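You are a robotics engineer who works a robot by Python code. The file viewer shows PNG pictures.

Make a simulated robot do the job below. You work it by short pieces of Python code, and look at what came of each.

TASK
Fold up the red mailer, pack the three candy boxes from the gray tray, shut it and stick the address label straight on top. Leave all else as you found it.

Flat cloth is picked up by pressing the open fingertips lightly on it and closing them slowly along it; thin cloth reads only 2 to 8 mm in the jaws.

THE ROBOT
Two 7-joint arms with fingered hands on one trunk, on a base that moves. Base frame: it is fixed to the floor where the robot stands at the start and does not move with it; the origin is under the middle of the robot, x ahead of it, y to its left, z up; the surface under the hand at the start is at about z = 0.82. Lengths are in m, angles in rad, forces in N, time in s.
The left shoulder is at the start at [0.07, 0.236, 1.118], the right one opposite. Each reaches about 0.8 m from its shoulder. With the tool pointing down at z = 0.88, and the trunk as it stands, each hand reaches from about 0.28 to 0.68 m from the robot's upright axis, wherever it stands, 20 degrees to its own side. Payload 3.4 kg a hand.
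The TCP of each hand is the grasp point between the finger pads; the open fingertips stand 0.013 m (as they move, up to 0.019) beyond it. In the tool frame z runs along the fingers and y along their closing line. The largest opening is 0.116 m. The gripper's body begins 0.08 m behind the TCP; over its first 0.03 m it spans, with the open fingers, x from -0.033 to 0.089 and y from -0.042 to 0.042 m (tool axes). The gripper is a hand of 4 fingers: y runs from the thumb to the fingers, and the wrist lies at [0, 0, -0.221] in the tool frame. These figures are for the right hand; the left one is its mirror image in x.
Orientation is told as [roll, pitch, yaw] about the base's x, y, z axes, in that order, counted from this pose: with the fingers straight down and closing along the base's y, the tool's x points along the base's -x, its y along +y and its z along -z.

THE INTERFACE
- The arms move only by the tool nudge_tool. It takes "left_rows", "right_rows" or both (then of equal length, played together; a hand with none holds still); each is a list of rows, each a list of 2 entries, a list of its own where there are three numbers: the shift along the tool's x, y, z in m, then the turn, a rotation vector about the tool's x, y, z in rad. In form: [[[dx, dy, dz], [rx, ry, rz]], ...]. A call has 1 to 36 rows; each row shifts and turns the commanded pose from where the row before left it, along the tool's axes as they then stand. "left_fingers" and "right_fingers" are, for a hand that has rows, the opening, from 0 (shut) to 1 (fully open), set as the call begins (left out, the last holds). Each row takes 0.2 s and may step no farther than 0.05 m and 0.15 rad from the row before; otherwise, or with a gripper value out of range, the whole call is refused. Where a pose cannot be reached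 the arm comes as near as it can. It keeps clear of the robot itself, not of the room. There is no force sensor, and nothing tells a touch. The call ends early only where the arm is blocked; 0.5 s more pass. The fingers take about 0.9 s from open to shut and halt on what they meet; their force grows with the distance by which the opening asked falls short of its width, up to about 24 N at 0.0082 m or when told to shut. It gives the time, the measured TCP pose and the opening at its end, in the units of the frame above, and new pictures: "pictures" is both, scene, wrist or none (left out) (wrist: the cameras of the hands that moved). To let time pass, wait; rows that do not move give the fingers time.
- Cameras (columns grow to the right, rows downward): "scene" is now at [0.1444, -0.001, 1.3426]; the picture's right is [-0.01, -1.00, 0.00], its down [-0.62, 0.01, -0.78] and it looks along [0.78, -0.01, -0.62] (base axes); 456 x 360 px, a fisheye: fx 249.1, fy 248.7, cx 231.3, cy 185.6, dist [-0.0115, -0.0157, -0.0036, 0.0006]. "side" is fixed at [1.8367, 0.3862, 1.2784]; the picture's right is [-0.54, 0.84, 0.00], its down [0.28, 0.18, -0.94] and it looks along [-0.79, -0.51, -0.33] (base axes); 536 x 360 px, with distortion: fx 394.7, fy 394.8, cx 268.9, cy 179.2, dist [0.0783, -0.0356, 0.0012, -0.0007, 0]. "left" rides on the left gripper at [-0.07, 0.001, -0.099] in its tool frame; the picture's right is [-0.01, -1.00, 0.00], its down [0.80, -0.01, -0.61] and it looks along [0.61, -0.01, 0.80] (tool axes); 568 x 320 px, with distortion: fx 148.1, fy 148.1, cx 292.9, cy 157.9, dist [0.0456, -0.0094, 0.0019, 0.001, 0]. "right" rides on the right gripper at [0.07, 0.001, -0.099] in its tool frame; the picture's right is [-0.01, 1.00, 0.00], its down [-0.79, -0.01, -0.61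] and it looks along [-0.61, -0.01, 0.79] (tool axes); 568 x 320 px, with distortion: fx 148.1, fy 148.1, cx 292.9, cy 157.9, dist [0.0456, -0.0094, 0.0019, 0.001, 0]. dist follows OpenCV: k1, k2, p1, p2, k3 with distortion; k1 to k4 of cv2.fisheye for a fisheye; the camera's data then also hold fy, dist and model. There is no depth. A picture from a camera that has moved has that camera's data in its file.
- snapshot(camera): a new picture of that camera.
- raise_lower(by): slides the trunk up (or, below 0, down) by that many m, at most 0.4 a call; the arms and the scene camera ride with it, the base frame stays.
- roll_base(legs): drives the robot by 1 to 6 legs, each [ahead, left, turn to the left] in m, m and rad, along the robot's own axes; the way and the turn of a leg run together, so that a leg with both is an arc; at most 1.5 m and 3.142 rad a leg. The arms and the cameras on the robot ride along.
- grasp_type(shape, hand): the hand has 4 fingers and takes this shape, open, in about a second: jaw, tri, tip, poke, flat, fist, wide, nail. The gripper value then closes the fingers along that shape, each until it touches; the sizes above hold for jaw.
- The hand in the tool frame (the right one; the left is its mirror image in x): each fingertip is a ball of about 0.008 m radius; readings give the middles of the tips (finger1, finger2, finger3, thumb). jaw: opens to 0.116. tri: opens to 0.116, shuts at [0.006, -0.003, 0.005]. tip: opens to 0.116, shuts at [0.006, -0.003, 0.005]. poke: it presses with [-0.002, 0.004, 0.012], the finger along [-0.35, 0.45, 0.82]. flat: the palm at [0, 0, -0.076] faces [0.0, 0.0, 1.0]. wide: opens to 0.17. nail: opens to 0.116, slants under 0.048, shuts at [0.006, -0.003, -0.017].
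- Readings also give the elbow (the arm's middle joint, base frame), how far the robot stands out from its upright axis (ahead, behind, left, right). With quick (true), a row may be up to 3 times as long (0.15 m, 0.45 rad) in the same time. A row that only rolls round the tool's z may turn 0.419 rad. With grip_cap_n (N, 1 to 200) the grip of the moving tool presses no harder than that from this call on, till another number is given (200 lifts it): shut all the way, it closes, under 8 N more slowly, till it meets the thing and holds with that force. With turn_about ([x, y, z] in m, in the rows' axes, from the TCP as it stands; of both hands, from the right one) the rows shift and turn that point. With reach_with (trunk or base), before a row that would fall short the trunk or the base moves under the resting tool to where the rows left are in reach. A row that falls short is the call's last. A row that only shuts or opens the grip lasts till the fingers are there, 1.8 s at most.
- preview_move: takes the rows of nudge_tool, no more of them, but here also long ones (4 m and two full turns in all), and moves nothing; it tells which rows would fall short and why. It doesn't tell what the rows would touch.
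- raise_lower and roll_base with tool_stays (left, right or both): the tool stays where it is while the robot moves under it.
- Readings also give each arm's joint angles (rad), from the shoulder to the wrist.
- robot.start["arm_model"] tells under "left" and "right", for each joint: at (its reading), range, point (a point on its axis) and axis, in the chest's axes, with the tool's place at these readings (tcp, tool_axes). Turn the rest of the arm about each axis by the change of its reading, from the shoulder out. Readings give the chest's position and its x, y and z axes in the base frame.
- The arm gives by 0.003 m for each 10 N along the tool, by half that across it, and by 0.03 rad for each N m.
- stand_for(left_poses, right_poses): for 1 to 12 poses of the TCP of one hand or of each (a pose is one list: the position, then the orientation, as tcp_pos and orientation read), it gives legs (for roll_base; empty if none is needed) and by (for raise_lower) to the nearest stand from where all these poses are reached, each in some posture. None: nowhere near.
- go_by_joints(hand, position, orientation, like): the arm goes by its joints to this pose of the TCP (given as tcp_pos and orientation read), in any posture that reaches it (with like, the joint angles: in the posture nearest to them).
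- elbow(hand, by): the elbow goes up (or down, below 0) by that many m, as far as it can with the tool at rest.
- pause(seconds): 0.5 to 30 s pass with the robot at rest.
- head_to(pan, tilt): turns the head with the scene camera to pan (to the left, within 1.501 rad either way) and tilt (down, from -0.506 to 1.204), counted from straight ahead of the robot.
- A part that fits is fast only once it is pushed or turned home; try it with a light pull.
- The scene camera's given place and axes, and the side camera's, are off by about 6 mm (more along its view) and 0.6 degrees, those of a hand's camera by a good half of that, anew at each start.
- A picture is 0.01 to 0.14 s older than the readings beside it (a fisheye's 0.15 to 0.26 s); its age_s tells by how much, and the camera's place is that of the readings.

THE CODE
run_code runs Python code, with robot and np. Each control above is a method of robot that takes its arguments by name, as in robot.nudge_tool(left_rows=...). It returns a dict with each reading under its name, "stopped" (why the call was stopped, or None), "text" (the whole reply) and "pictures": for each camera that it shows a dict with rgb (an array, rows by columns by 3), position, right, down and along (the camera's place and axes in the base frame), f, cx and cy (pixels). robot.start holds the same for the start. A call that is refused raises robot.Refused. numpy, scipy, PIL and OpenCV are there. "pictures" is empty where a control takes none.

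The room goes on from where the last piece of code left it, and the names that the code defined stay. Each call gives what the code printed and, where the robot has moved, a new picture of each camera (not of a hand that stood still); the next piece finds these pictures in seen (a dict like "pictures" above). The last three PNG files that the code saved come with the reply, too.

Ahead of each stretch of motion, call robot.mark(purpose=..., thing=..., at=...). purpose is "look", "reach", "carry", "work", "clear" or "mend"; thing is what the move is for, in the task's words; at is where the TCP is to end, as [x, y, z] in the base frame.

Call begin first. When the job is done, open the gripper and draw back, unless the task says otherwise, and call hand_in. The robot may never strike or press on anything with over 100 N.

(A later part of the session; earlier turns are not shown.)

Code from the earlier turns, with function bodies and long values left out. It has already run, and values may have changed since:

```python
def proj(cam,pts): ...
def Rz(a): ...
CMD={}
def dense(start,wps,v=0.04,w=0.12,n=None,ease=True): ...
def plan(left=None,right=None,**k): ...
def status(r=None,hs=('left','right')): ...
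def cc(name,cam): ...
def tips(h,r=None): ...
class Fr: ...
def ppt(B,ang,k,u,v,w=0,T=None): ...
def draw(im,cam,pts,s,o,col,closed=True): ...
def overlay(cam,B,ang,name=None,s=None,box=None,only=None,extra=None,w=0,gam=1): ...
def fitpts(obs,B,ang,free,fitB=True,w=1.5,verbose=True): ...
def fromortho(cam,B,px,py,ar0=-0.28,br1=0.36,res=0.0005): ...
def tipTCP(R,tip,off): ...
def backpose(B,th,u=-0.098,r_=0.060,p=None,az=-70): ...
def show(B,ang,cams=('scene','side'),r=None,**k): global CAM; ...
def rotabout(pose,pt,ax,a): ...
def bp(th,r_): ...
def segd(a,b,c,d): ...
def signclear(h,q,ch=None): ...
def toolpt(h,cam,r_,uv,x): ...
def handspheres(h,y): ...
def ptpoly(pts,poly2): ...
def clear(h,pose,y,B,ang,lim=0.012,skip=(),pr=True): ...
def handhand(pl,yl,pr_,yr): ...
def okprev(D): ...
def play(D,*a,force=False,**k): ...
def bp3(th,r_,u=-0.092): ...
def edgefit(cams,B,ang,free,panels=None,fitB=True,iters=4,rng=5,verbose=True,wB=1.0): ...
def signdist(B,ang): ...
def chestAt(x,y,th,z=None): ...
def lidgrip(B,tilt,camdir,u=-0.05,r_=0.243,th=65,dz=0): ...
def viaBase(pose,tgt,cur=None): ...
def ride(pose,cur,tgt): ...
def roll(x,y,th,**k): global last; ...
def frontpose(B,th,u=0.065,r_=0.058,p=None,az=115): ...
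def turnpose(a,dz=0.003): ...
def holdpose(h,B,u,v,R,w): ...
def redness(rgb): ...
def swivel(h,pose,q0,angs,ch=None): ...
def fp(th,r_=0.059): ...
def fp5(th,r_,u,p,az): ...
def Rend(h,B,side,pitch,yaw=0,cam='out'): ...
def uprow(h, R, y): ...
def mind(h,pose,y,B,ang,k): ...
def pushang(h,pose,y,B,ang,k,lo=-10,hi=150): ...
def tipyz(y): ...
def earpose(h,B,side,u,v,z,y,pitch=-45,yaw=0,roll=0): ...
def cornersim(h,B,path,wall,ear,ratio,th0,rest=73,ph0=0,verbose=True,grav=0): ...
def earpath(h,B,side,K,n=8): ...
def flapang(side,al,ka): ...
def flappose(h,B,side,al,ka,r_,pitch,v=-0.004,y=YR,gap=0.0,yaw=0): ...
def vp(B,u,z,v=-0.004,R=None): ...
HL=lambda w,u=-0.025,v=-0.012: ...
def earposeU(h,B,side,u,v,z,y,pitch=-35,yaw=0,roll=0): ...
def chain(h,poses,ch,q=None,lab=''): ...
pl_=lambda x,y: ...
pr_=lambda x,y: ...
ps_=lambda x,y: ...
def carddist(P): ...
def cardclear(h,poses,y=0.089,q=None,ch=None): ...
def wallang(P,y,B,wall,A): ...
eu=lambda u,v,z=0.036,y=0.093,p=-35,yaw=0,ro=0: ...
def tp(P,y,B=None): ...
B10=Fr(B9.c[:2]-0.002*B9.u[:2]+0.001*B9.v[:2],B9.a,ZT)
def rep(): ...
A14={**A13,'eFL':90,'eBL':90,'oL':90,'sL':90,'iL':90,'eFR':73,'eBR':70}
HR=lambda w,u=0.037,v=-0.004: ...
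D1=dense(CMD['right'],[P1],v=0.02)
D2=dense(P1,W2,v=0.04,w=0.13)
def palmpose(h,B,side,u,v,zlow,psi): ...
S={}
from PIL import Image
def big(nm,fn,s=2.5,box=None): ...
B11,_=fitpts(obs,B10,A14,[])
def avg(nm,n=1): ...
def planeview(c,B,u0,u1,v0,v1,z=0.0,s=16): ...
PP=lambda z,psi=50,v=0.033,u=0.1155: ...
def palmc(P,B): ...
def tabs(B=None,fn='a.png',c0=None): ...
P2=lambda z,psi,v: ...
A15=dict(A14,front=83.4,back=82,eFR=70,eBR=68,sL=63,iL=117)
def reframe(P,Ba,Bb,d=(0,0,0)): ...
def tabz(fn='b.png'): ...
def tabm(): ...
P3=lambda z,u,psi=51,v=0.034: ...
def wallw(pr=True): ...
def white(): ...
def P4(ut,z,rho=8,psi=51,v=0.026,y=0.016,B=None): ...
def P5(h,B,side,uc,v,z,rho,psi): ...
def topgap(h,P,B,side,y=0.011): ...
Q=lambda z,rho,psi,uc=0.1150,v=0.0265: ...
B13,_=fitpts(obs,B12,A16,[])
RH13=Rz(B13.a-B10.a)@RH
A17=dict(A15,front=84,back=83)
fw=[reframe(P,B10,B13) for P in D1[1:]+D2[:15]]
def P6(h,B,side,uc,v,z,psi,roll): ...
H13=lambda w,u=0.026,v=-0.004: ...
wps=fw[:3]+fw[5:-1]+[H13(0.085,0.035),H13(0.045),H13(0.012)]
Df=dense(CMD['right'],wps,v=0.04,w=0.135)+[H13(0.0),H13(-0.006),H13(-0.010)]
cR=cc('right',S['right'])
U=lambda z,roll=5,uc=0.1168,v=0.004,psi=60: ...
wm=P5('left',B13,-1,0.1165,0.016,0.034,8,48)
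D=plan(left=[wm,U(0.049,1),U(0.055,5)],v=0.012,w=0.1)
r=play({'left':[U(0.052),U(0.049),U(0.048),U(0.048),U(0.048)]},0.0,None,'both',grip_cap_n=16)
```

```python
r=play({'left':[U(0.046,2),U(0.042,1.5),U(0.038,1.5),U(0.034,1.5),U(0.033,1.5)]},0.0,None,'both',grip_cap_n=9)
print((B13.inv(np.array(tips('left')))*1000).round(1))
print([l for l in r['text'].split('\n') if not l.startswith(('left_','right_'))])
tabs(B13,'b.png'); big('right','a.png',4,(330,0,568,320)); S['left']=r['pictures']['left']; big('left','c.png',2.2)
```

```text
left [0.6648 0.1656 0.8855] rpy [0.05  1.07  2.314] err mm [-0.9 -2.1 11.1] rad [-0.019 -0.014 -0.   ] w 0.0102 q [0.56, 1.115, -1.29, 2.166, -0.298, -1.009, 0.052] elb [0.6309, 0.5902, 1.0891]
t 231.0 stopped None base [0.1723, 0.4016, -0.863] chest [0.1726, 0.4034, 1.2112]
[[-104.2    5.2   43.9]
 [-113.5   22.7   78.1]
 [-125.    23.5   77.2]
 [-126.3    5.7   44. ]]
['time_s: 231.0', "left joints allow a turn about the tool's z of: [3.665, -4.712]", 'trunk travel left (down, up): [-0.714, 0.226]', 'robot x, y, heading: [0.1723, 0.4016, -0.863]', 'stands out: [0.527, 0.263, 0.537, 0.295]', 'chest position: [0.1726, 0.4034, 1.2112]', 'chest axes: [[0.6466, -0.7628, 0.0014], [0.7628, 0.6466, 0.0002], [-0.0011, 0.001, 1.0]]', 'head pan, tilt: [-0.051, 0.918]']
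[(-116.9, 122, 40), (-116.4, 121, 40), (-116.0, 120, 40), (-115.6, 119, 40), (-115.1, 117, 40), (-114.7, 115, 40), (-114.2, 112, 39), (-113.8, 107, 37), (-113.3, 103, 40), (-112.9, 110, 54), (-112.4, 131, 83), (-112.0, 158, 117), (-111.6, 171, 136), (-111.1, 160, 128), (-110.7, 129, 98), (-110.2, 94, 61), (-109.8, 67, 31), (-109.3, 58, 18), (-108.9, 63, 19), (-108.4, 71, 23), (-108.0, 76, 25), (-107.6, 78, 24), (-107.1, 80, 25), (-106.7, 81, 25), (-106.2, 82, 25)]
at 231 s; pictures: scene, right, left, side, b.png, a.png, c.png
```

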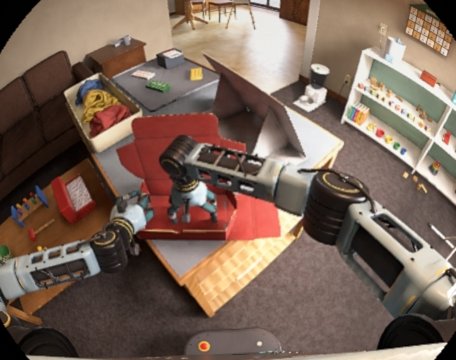

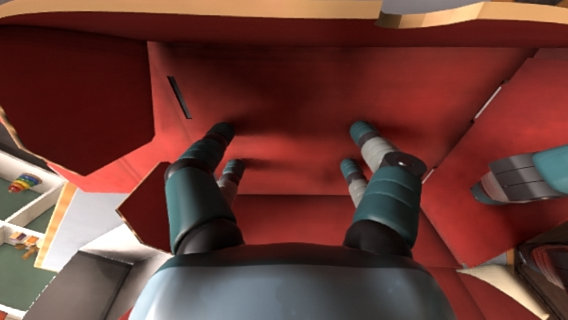

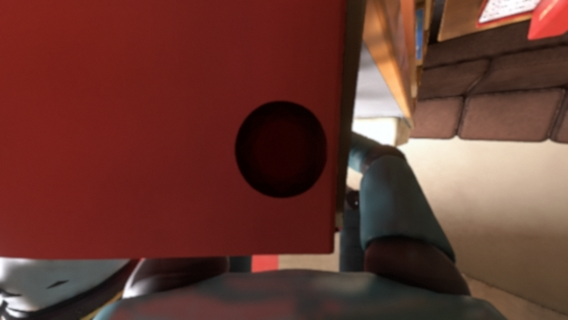

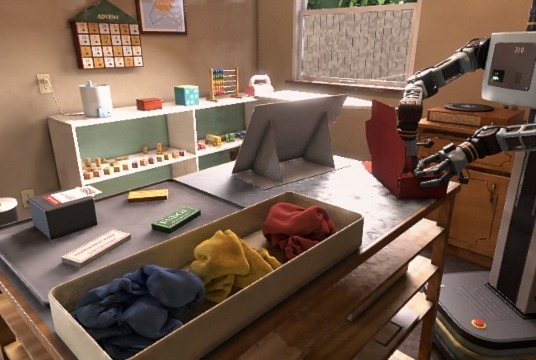

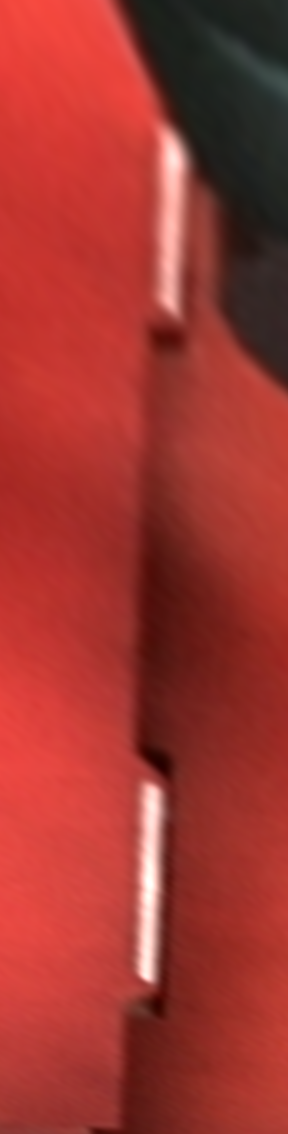

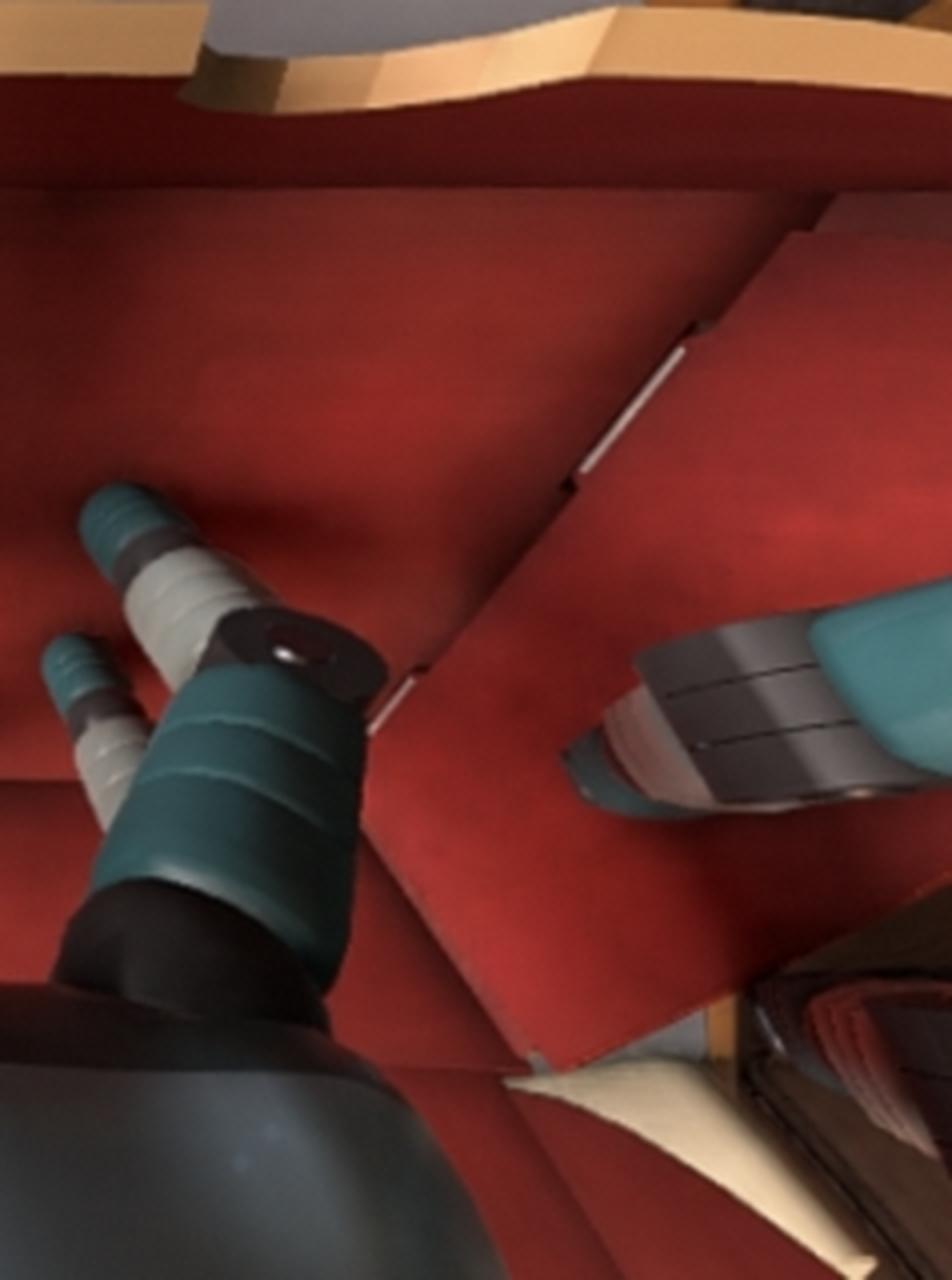

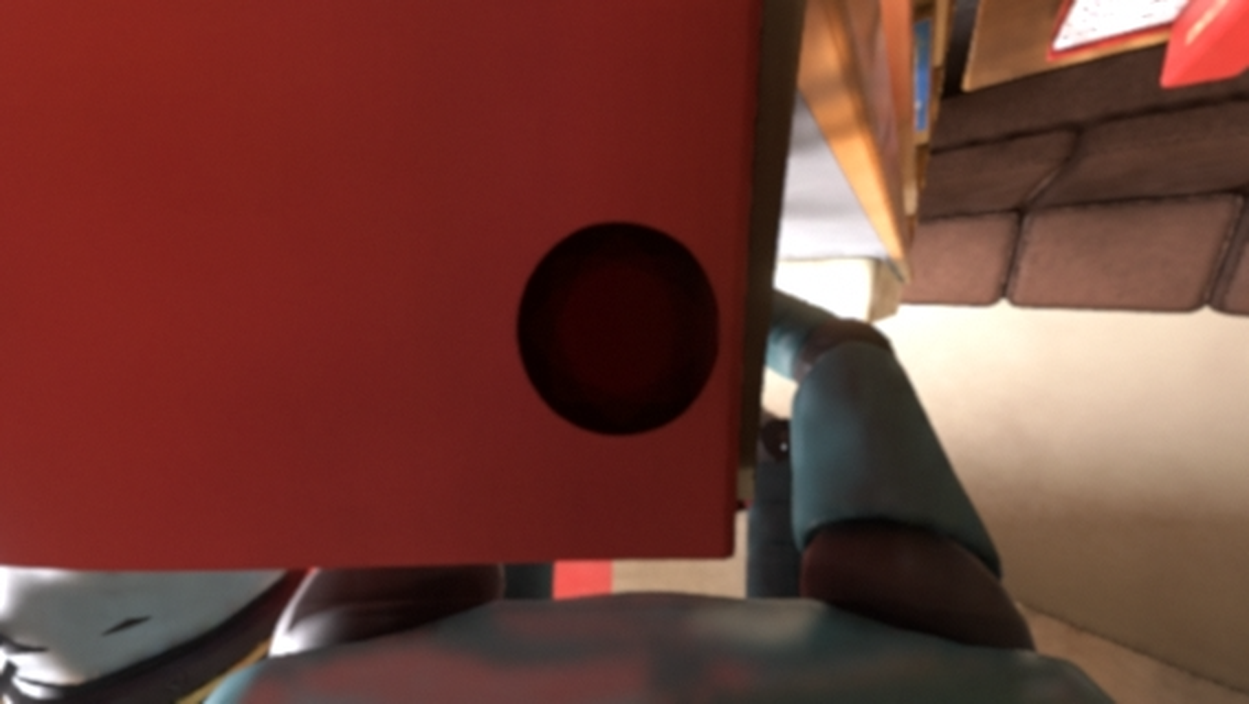

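```python
status(); print((B13.inv(np.array(tips('right')))*1000).round(1))
S['right']=robot.snapshot(camera='right')['pictures']['right']; cR=cc('right',S['right']); big('right','a.png',2.4)
obs=[(cR,'floor',(112.5,-53,1.5),(171,77)),(cR,'floor',(112.5,-23,1.5),(187.5,118.3)),(cR,'floor',(-110.5,-53,1.5),(503,80.3)),(cR,'floor',(-110.5,-23,1.5),(470.5,121.8)),
 (cR,'front',(12,-140,1.5),(378,18.5)),(cR,'back',(-115.6,139.4,1.5),(463,268))]
obs=obs[:4]
B14,_=fitpts(obs,B13,A17,[]); print(B13.inv(B14.c)*1000)
for a in (85,82,79,77):
    A=dict(A14,front=a,back=a)
    print(a,proj(cR,ppt(B14,A,'front',12,-139.4,1.5)).round(1),proj(cR,ppt(B14,A,'back',-115.6,139.4,1.5)).round(1))
A18=dict(A15,front=79,back=80,eFR=70,eBR=68)
show(B14,A18,('scene','right'),r={'pictures':{'right':S['right']}})
```

```text
left [0.6648 0.1656 0.8855] rpy [0.05  1.07  2.314] err mm [-0.9 -2.1 11.1] rad [-0.019 -0.014 -0.   ] w 0.0102 q [0.56, 1.115, -1.29, 2.166, -0.298, -1.009, 0.052] elb [0.6309, 0.5902, 1.0891]
right [0.5459 0.086  0.8362] rpy [ 0.005 -0.005 -0.884] err mm [ 0.5 -2.4  9.7] rad [-0.001 -0.007 -0.   ] w 0.0985 q [1.147, -0.124, -1.463, 0.949, 1.134, -1.447, -0.478] elb [0.2445, 0.0488, 1.1003]
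t 231.0 stopped None base [0.1723, 0.4016, -0.863] chest [0.1726, 0.4034, 1.2112]
[[-25.8 -21.2   8. ]
 [-25.9  16.9   7.2]
 [ 81.4  16.2   7.7]
 [ 82.1 -19.6   7.1]]
c [0.5686 0.1064 0.8235] a -142.0 {} res [[-0.7, -0.9], [2.0, 0.6], [-0.1, -0.5], [-1.1, -0.1]]
[-3.32731792 -3.30090156  0.        ]
85 [370.7  28.8] [464.4 264.9]
82 [375.7   7.8] [461.1 266. ]
79 [380.8 -15.3] [457.8 266.7]
77 [384.3 -31.8] [455.6 267. ]
a.png box (100, 92, 295, 254) s 6.173
b.png box (0, 0, 568, 320) s 2.641
at 231 s; pictures: a.png, b.png
```

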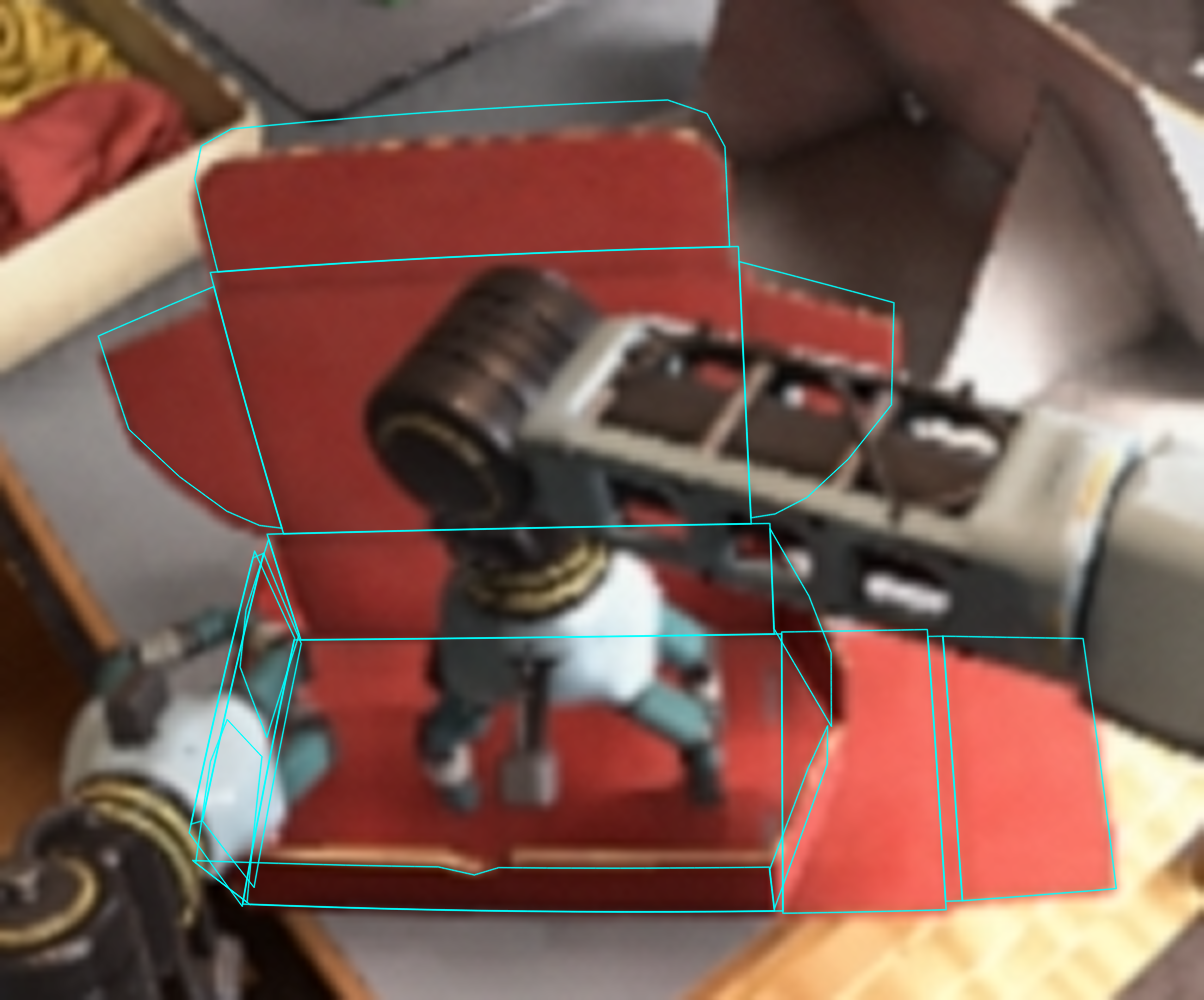

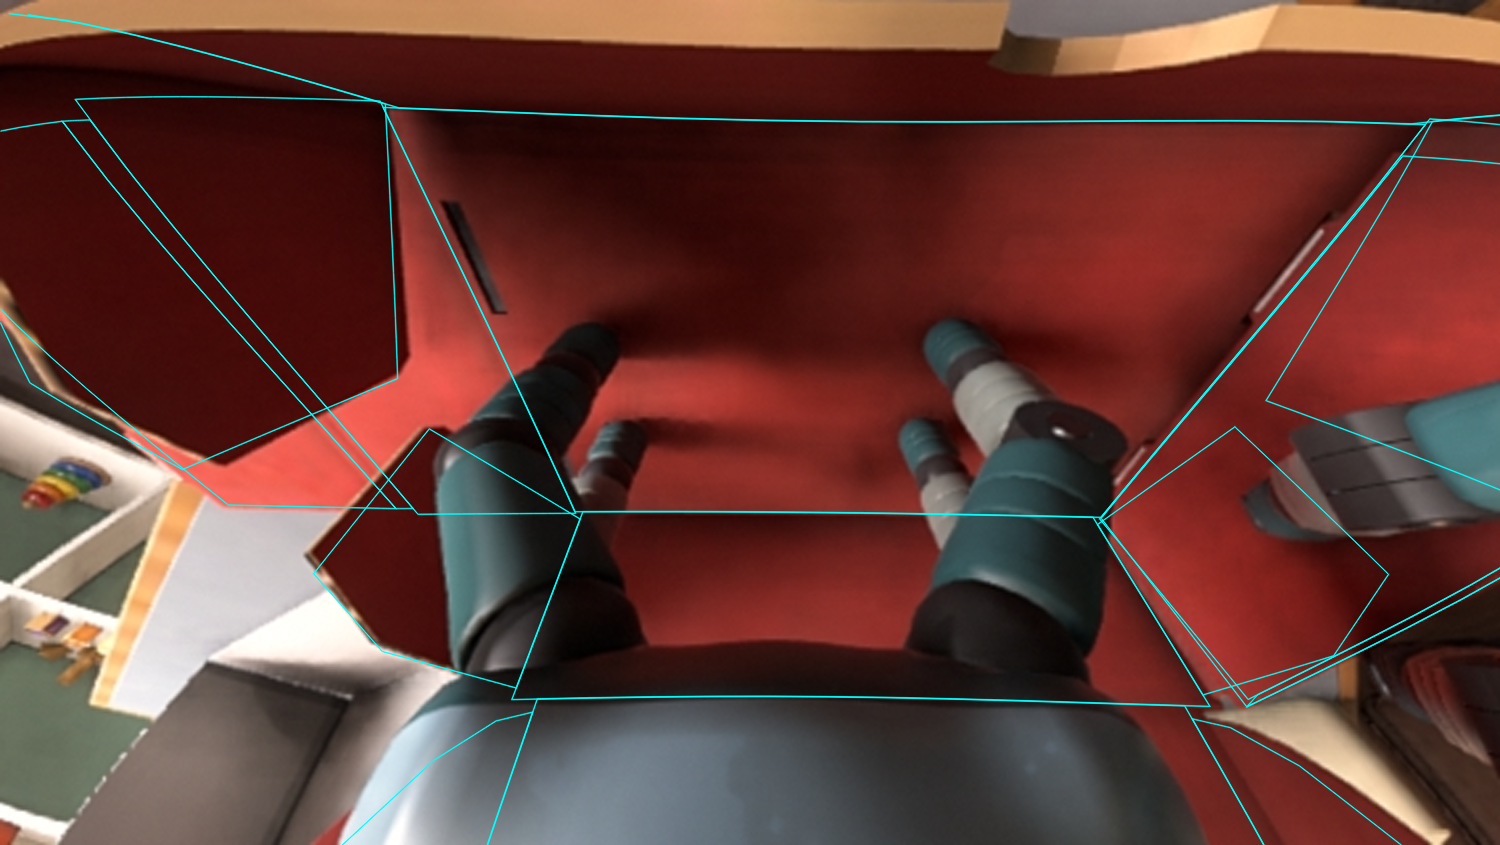

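```python
def tabs(B=None,fn='a.png',c0=None,pr=True):
    B=B or B11
    S['right']=robot.snapshot(camera='right')['pictures']['right']; c=dict(c0 or cR); c['rgb']=S['right']['rgb']
    a,us,vs=planeview(c,B,-128,-88,-66,60,s=9)
    Image.fromarray(np.clip(a*1.7,0,255).astype('uint8')).save(fn)
    m=(vs<-30)&(vs>-46); p=a[m].mean(0); g=p[:,1]-np.median(p[:,1]); w=np.clip(g-10,0,None)
    out=(round(float((w*us).sum()/max(w.sum(),1e-6)),2),round(float(w.sum()/9/np.median(p[:,1])),2))
    if pr: print('white at',out)
    return out
tabs(B14,'a.png')
robot.mark(purpose='work',thing='red mailer left wall tabs',at=U(0.044)[0].round(3).tolist())
for zs in ((0.035,0.037,0.039),(0.0405,0.042),(0.043,0.044),(0.045,0.046)):
    r=play({'left':[U(z,1.5) for z in zs]},0.0,None,None,grip_cap_n=3.5,quiet=True)
    print(zs,(B14.inv(np.array(tips('left')))*1000).round(1).tolist()); o=tabs(B14,'b.png')
    if o[0]>-110 or o[1]<4: break
big('right','c.png',4,(330,0,568,320))
```

```text
white at (-112.29, 4.12)
(0.035, 0.037, 0.039) [[-101.9, 7.9, 44.2], [-110.9, 23.5, 78.1], [-123.8, 25.1, 76.4], [-124.9, 6.0, 44.6]]
white at (-112.67, 4.13)
(0.0405, 0.042) [[-102.2, 6.5, 43.4], [-111.7, 22.8, 77.7], [-125.6, 23.6, 76.8], [-125.2, 5.2, 44.9]]
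white at (-113.3, 4.38)
(0.043, 0.044) [[-102.4, 6.2, 43.8], [-111.8, 22.6, 78.0], [-125.7, 23.5, 77.1], [-125.4, 4.9, 45.4]]
white at (-113.4, 4.38)
(0.045, 0.046) [[-102.3, 6.3, 43.6], [-111.7, 22.8, 77.8], [-125.6, 23.7, 76.9], [-125.3, 5.0, 45.2]]
white at (-112.1, 4.49)
at 234 s; pictures: scene, right, side, a.png, b.png, c.png
```

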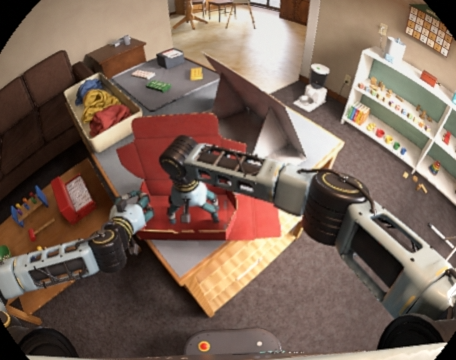

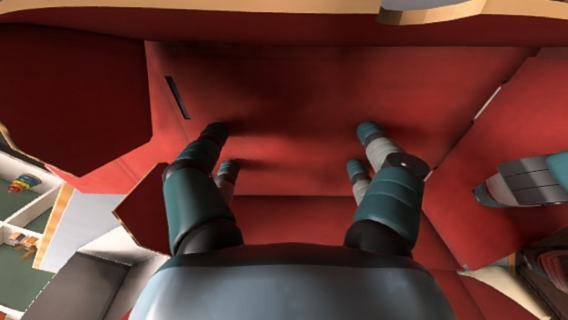

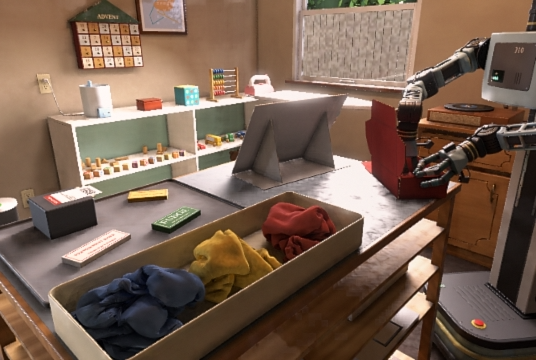

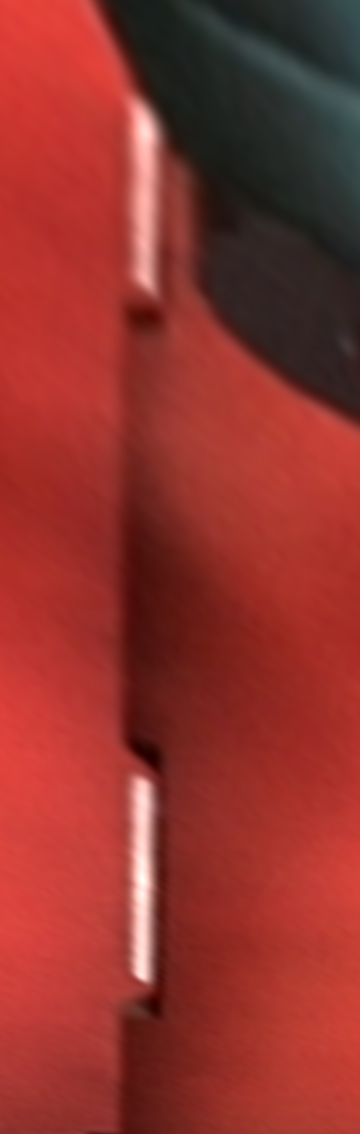

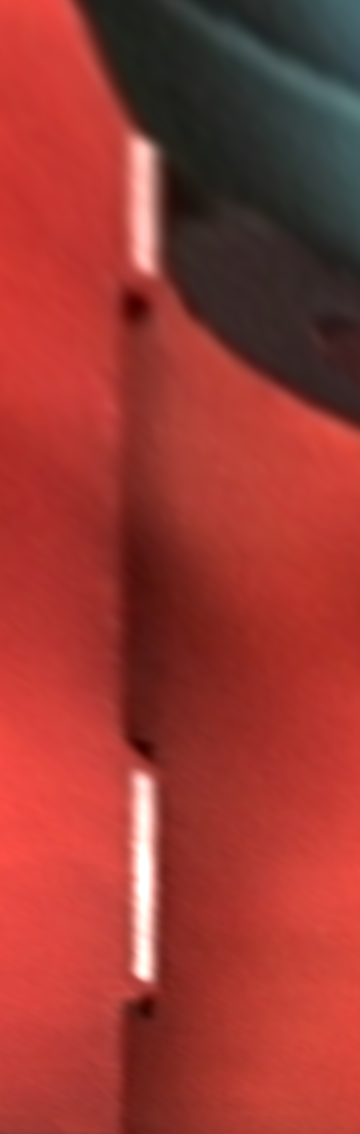

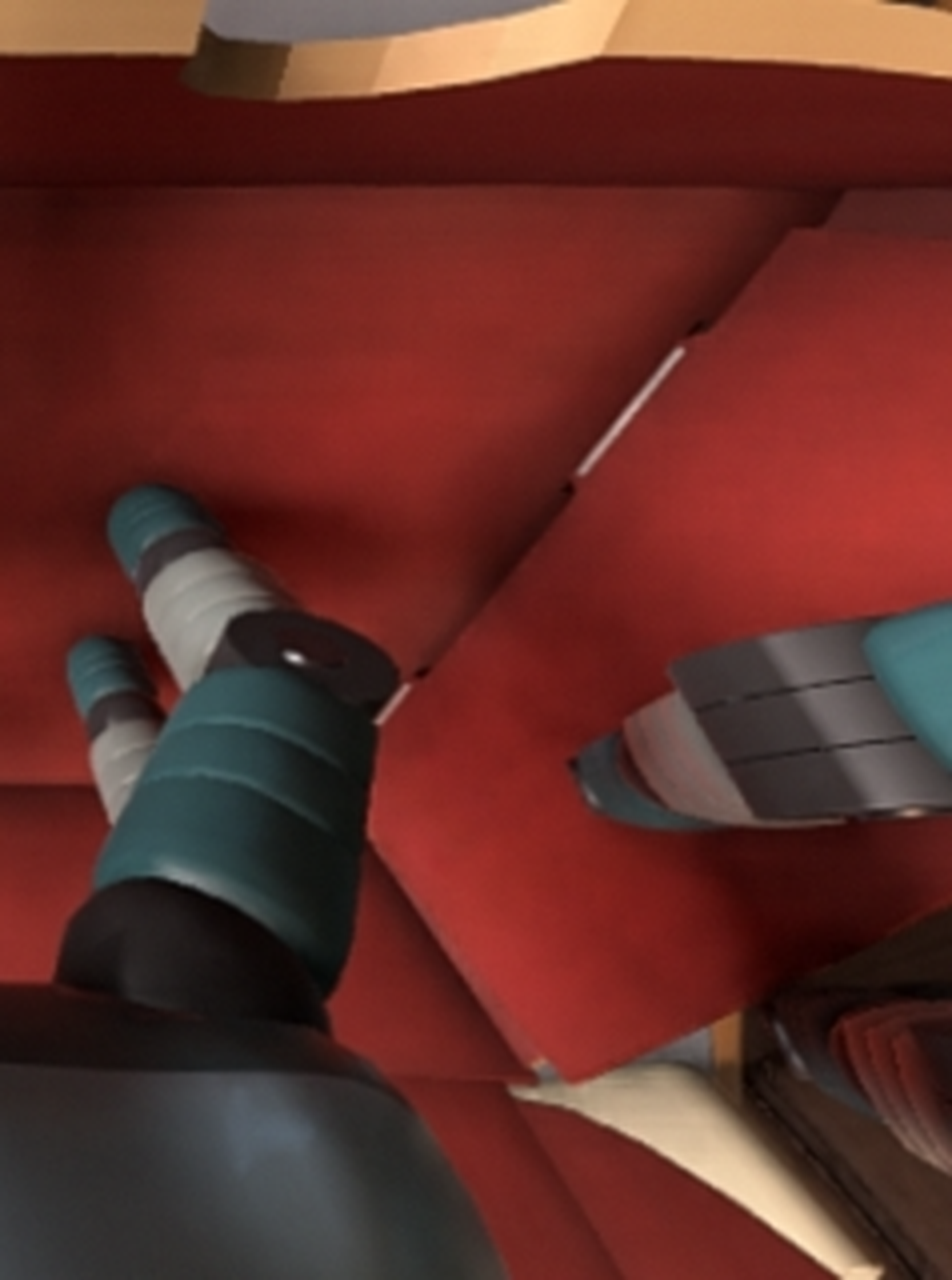

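```python
r=play({'left':[U(0.043,1.5),U(0.040,1.5),U(0.039,1.5)]},0.0,None,None,grip_cap_n=3.5,quiet=True)
print((B14.inv(np.array(tips('left')))*1000).round(1).tolist()); o=tabs(B14,'a.png')
r=play({'left':[U(0.039,1.5)]*3},0.0,None,None,grip_cap_n=6,quiet=True)
print((B14.inv(np.array(tips('left')))*1000).round(1).tolist()); o=tabs(B14,'b.png')
print([l for l in r['text'].split('\n') if not l.startswith(('left_','right_'))])
big('right','c.png',4,(330,0,568,320))
```

```text
[[-102.0, 6.4, 44.2], [-112.4, 23.0, 78.6], [-125.3, 23.7, 77.6], [-125.0, 5.1, 45.7]]
white at (-114.04, 4.15)
[[-102.4, 6.7, 44.9], [-112.2, 22.8, 78.4], [-124.6, 24.8, 76.5], [-124.8, 5.0, 45.5]]
white at (-114.32, 4.15)
['time_s: 236.3', "left joints allow a turn about the tool's z of: [3.665, -4.712]", 'trunk travel left (down, up): [-0.714, 0.226]', 'robot x, y, heading: [0.1723, 0.4016, -0.863]', 'stands out: [0.528, 0.263, 0.538, 0.294]', 'chest position: [0.1745, 0.4019, 1.2134]', 'chest axes: [[0.6466, -0.7628, 0.0006], [0.7628, 0.6466, -0.0003], [-0.0002, 0.0007, 1.0]]', 'head pan, tilt: [-0.051, 0.918]']
at 236 s; pictures: scene, side, a.png, b.png, c.png
```

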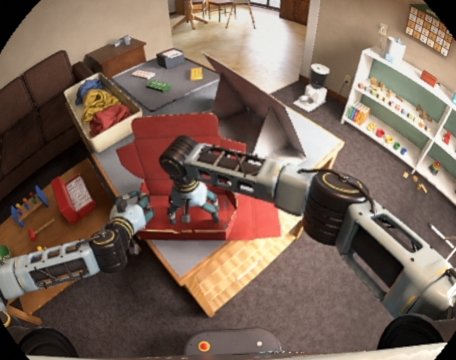

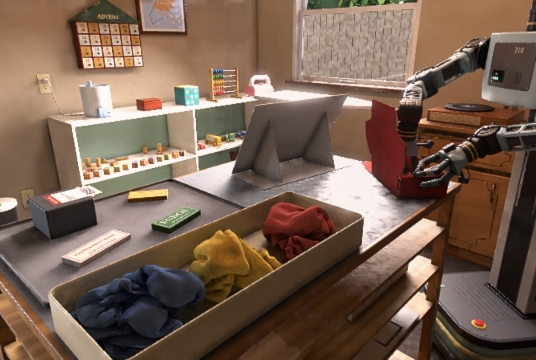

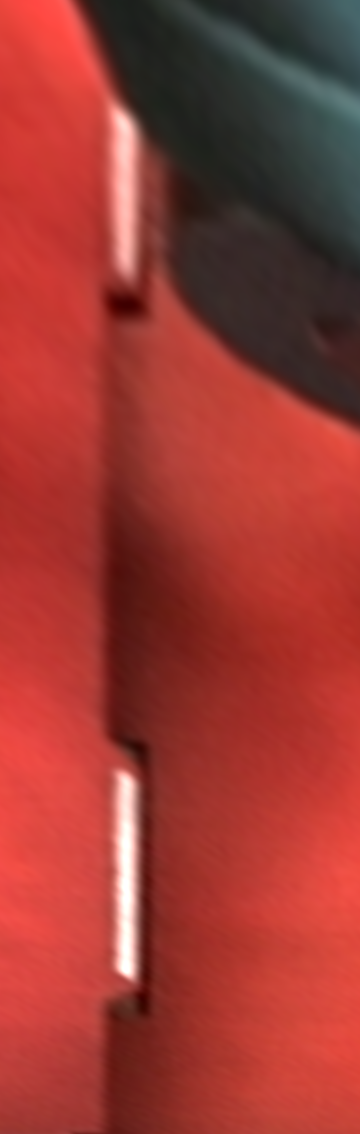

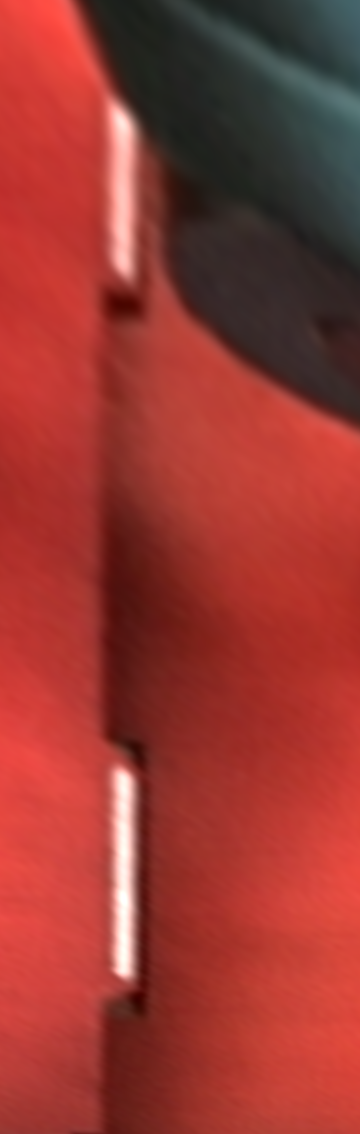

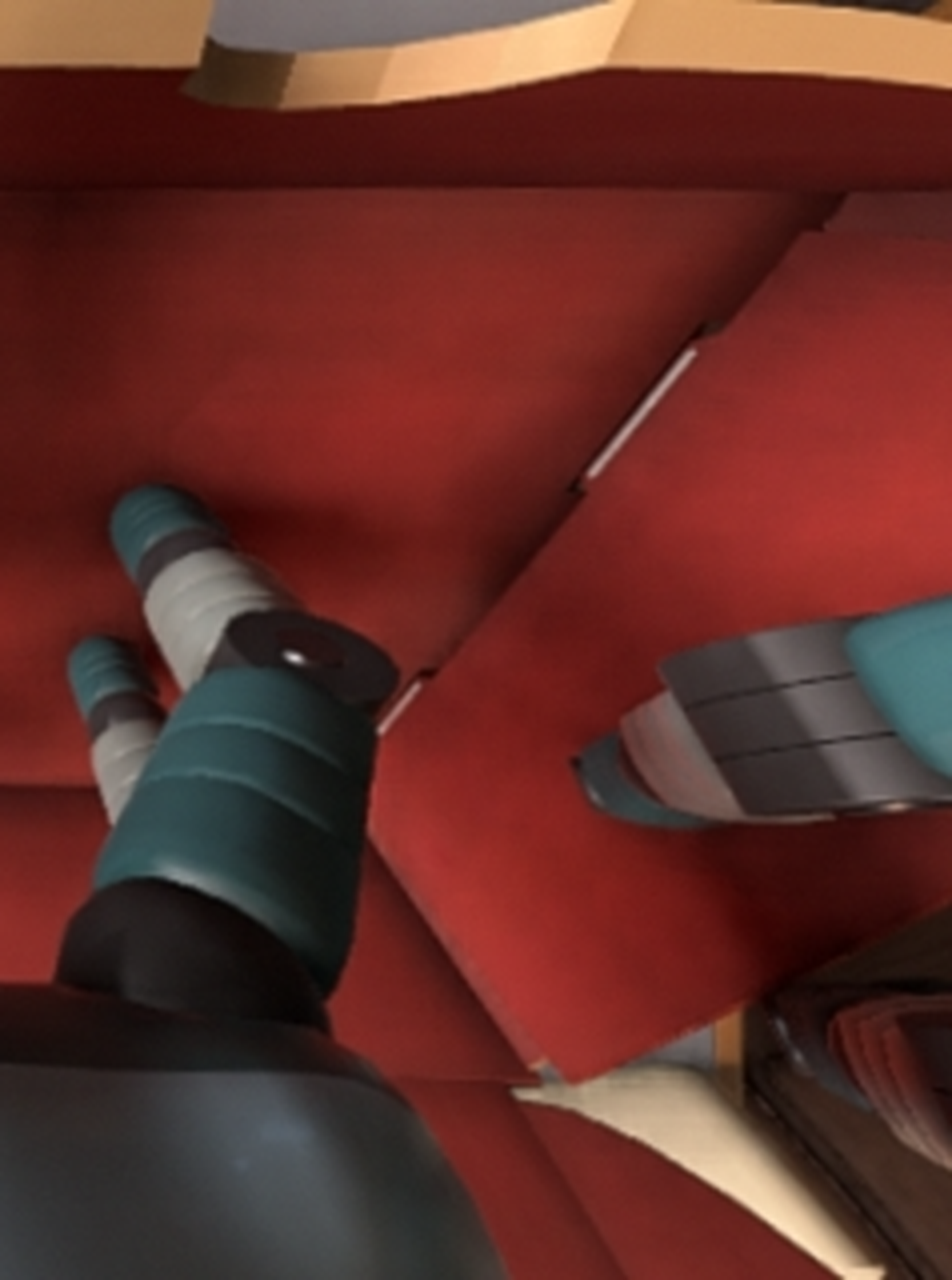

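```python
Rg14=Rz(B14.a-B10.a)@D1[-1][1]
back=[reframe(P,B10,B14) for P in D2[:15][::-1]]
A18=dict(A15,front=82.8,back=82.5,eFR=70,eBR=68)
G=(B14.p(0.117,0,0.026),Rg14)
wps=[(B14.p(0.031,-0.004,0.05),back[0][1])]+back[:-2]+[(B14.p(0.164,-0.006,0.042),Rg14),(B14.p(0.142,-0.001,0.031),Rg14),G]
Dg=dense(CMD['right'],wps,v=0.038,w=0.135)
for i,P in enumerate(Dg):
    o=clear('right',P,0.06 if i<3 else 0.093,B14,A18,lim=0.005,pr=False)
    if o: print(i,o)
print(min(cardclear('right',Dg,0.093)))
robot.mark(purpose='mend',thing='red mailer front and back walls',at=G[0].round(3).tolist())
r=play({'left':[U(0.044,1.5)]},0.0,None,None,grip_cap_n=4.5,quiet=True)
r=play({'right':Dg[:3]},None,None,None,quiet=True)
r=play({'right':Dg[3:]},None,1.0,'both')
print((B14.inv(np.array(tips('right')))*1000).round(1))
S['right']=r['pictures']['right']; big('right','a.png',2.4)
```

```text
18 {('back', 'distc+'): 2.6, ('front', 'distc-'): 2.9, ('eBR', 'distc+'): 2.6, ('eFR', 'distc-'): 2.9}
65
right [0.4751 0.0316 0.8482] rpy [ 0.003  0.96  -2.478] err mm [-1.3 -2.8 -1.3] rad [-0.001 -0.001 -0.002] w 0.17 q [0.572, 0.548, -0.885, 1.482, 1.63, -0.972, 0.394] elb [0.0398, 0.0038, 1.0105]
t 242.4 stopped None base [0.1723, 0.4016, -0.863] chest [0.1744, 0.4002, 1.2117]
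[[119.4  94.8  47.7]
 [142.1  96.9  16.4]
 [140.9 -93.   16.1]
 [118.8 -91.8  47.9]]
at 242 s; pictures: scene, right, side, a.png
```

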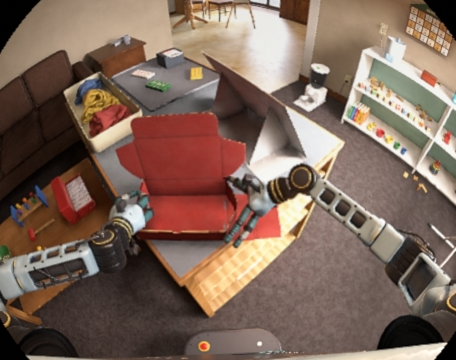

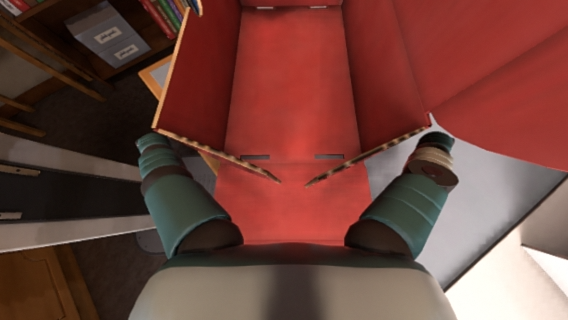

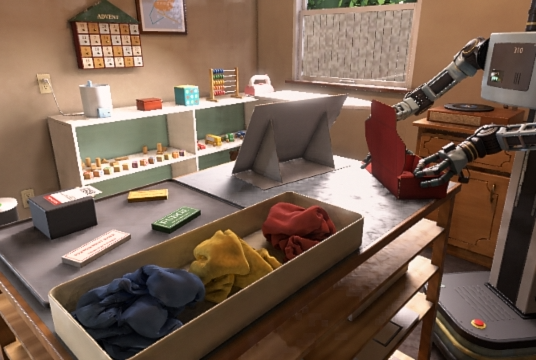

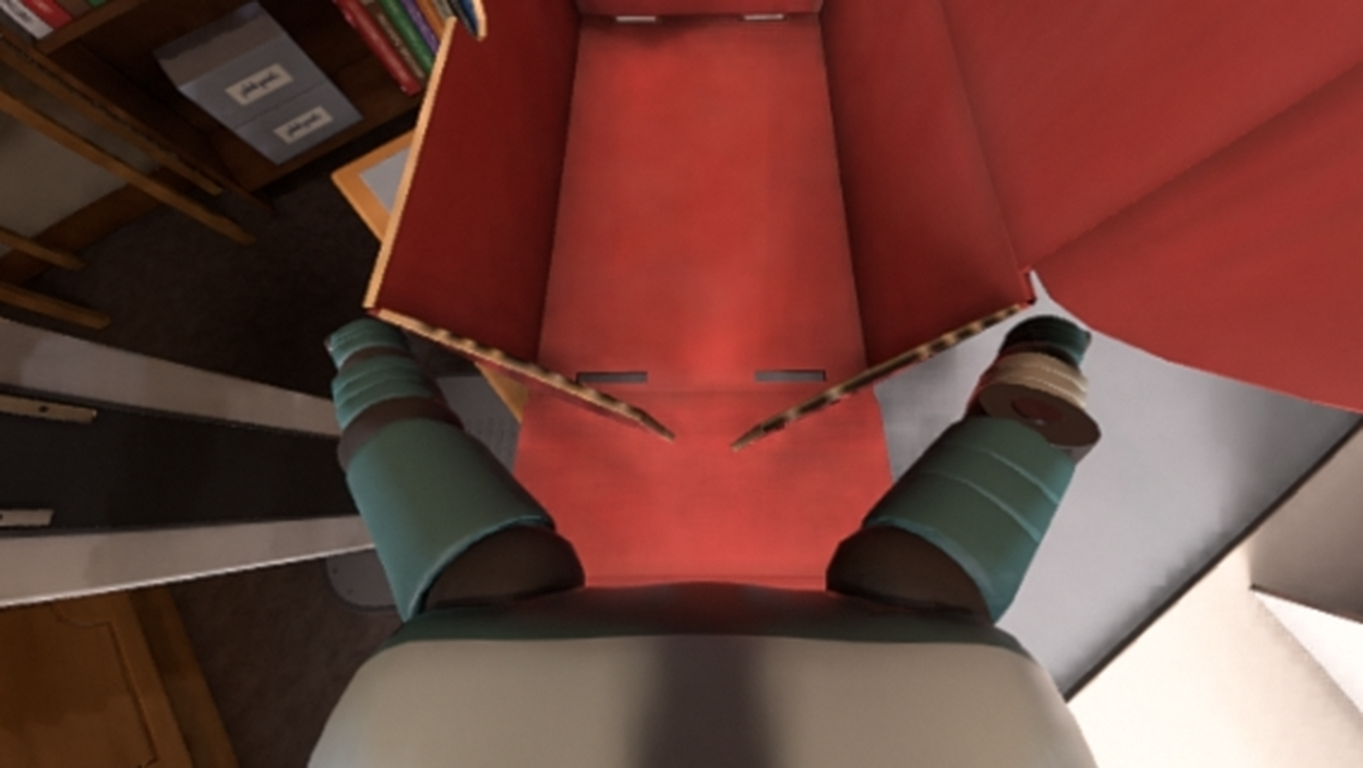

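```python
G2=(B14.p(0.108,-0.003,0.026),Rg14)
robot.mark(purpose='work',thing='red mailer front and back walls',at=G2[0].round(3).tolist())
r=play({'right':[G2]},None,None,None,quiet=True)
r=play({'right':[G2]*2},None,0.85,None,grip_cap_n=12)
print((B14.inv(np.array(tips('right')))*1000).round(1))
tabz('c.png')
robot.mark(purpose='work',thing='red mailer left wall tabs',at=U(0.036)[0].round(3).tolist())
r=play({'left':[U(0.041,1.5),U(0.038,1.5),U(0.035,1.5),U(0.034,1.5)]},0.0,None,None,grip_cap_n=6)
print((B14.inv(np.array(tips('left')))*1000).round(1).tolist())
print([l for l in r['text'].split('\n') if not l.startswith(('left_','right_'))])
tabz()
```

```text
right [0.4799 0.0377 0.8485] rpy [ 0.004  0.964 -2.481] err mm [-1.7 -4.6 -1. ] rad [ 0.001 -0.005 -0.006] w 0.1604 q [0.569, 0.538, -0.894, 1.492, 1.613, -0.956, 0.415] elb [0.0405, 0.0024, 1.0098]
t 244.3 stopped None base [0.1723, 0.4016, -0.863] chest [0.1739, 0.3999, 1.2118]
[[110.5  91.9  46.1]
 [126.8  76.7  11.1]
 [123.6 -74.7  10.2]
 [111.  -92.4  46.1]]
left [0.6653 0.1655 0.8852] rpy [0.039 1.069 2.303] err mm [-0.4 -2.2  9.8] rad [-0.015 -0.017 -0.002] w 0.0086 q [0.553, 1.119, -1.283, 2.168, -0.297, -1.007, 0.047] elb [0.6294, 0.5909, 1.0885]
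t 246.1 stopped None base [0.1723, 0.4016, -0.863] chest [0.1722, 0.4012, 1.2116]
[[-103.7, 6.8, 44.3], [-112.3, 24.2, 77.8], [-124.6, 25.2, 75.6], [-124.8, 6.7, 43.2]]
['time_s: 246.1', "left joints allow a turn about the tool's z of: [3.665, -4.712]", 'trunk travel left (down, up): [-0.714, 0.226]', 'robot x, y, heading: [0.1723, 0.4016, -0.863]', 'stands out: [0.57, 0.263, 0.536, 0.436]', 'chest position: [0.1722, 0.4012, 1.2116]', 'chest axes: [[0.6466, -0.7628, 0.0001], [0.7628, 0.6466, 0.0013], [-0.0011, -0.0007, 1.0]]', 'head pan, tilt: [-0.051, 0.918]']
at 246 s; pictures: scene, right, side, c.png, b.png, a.png
```

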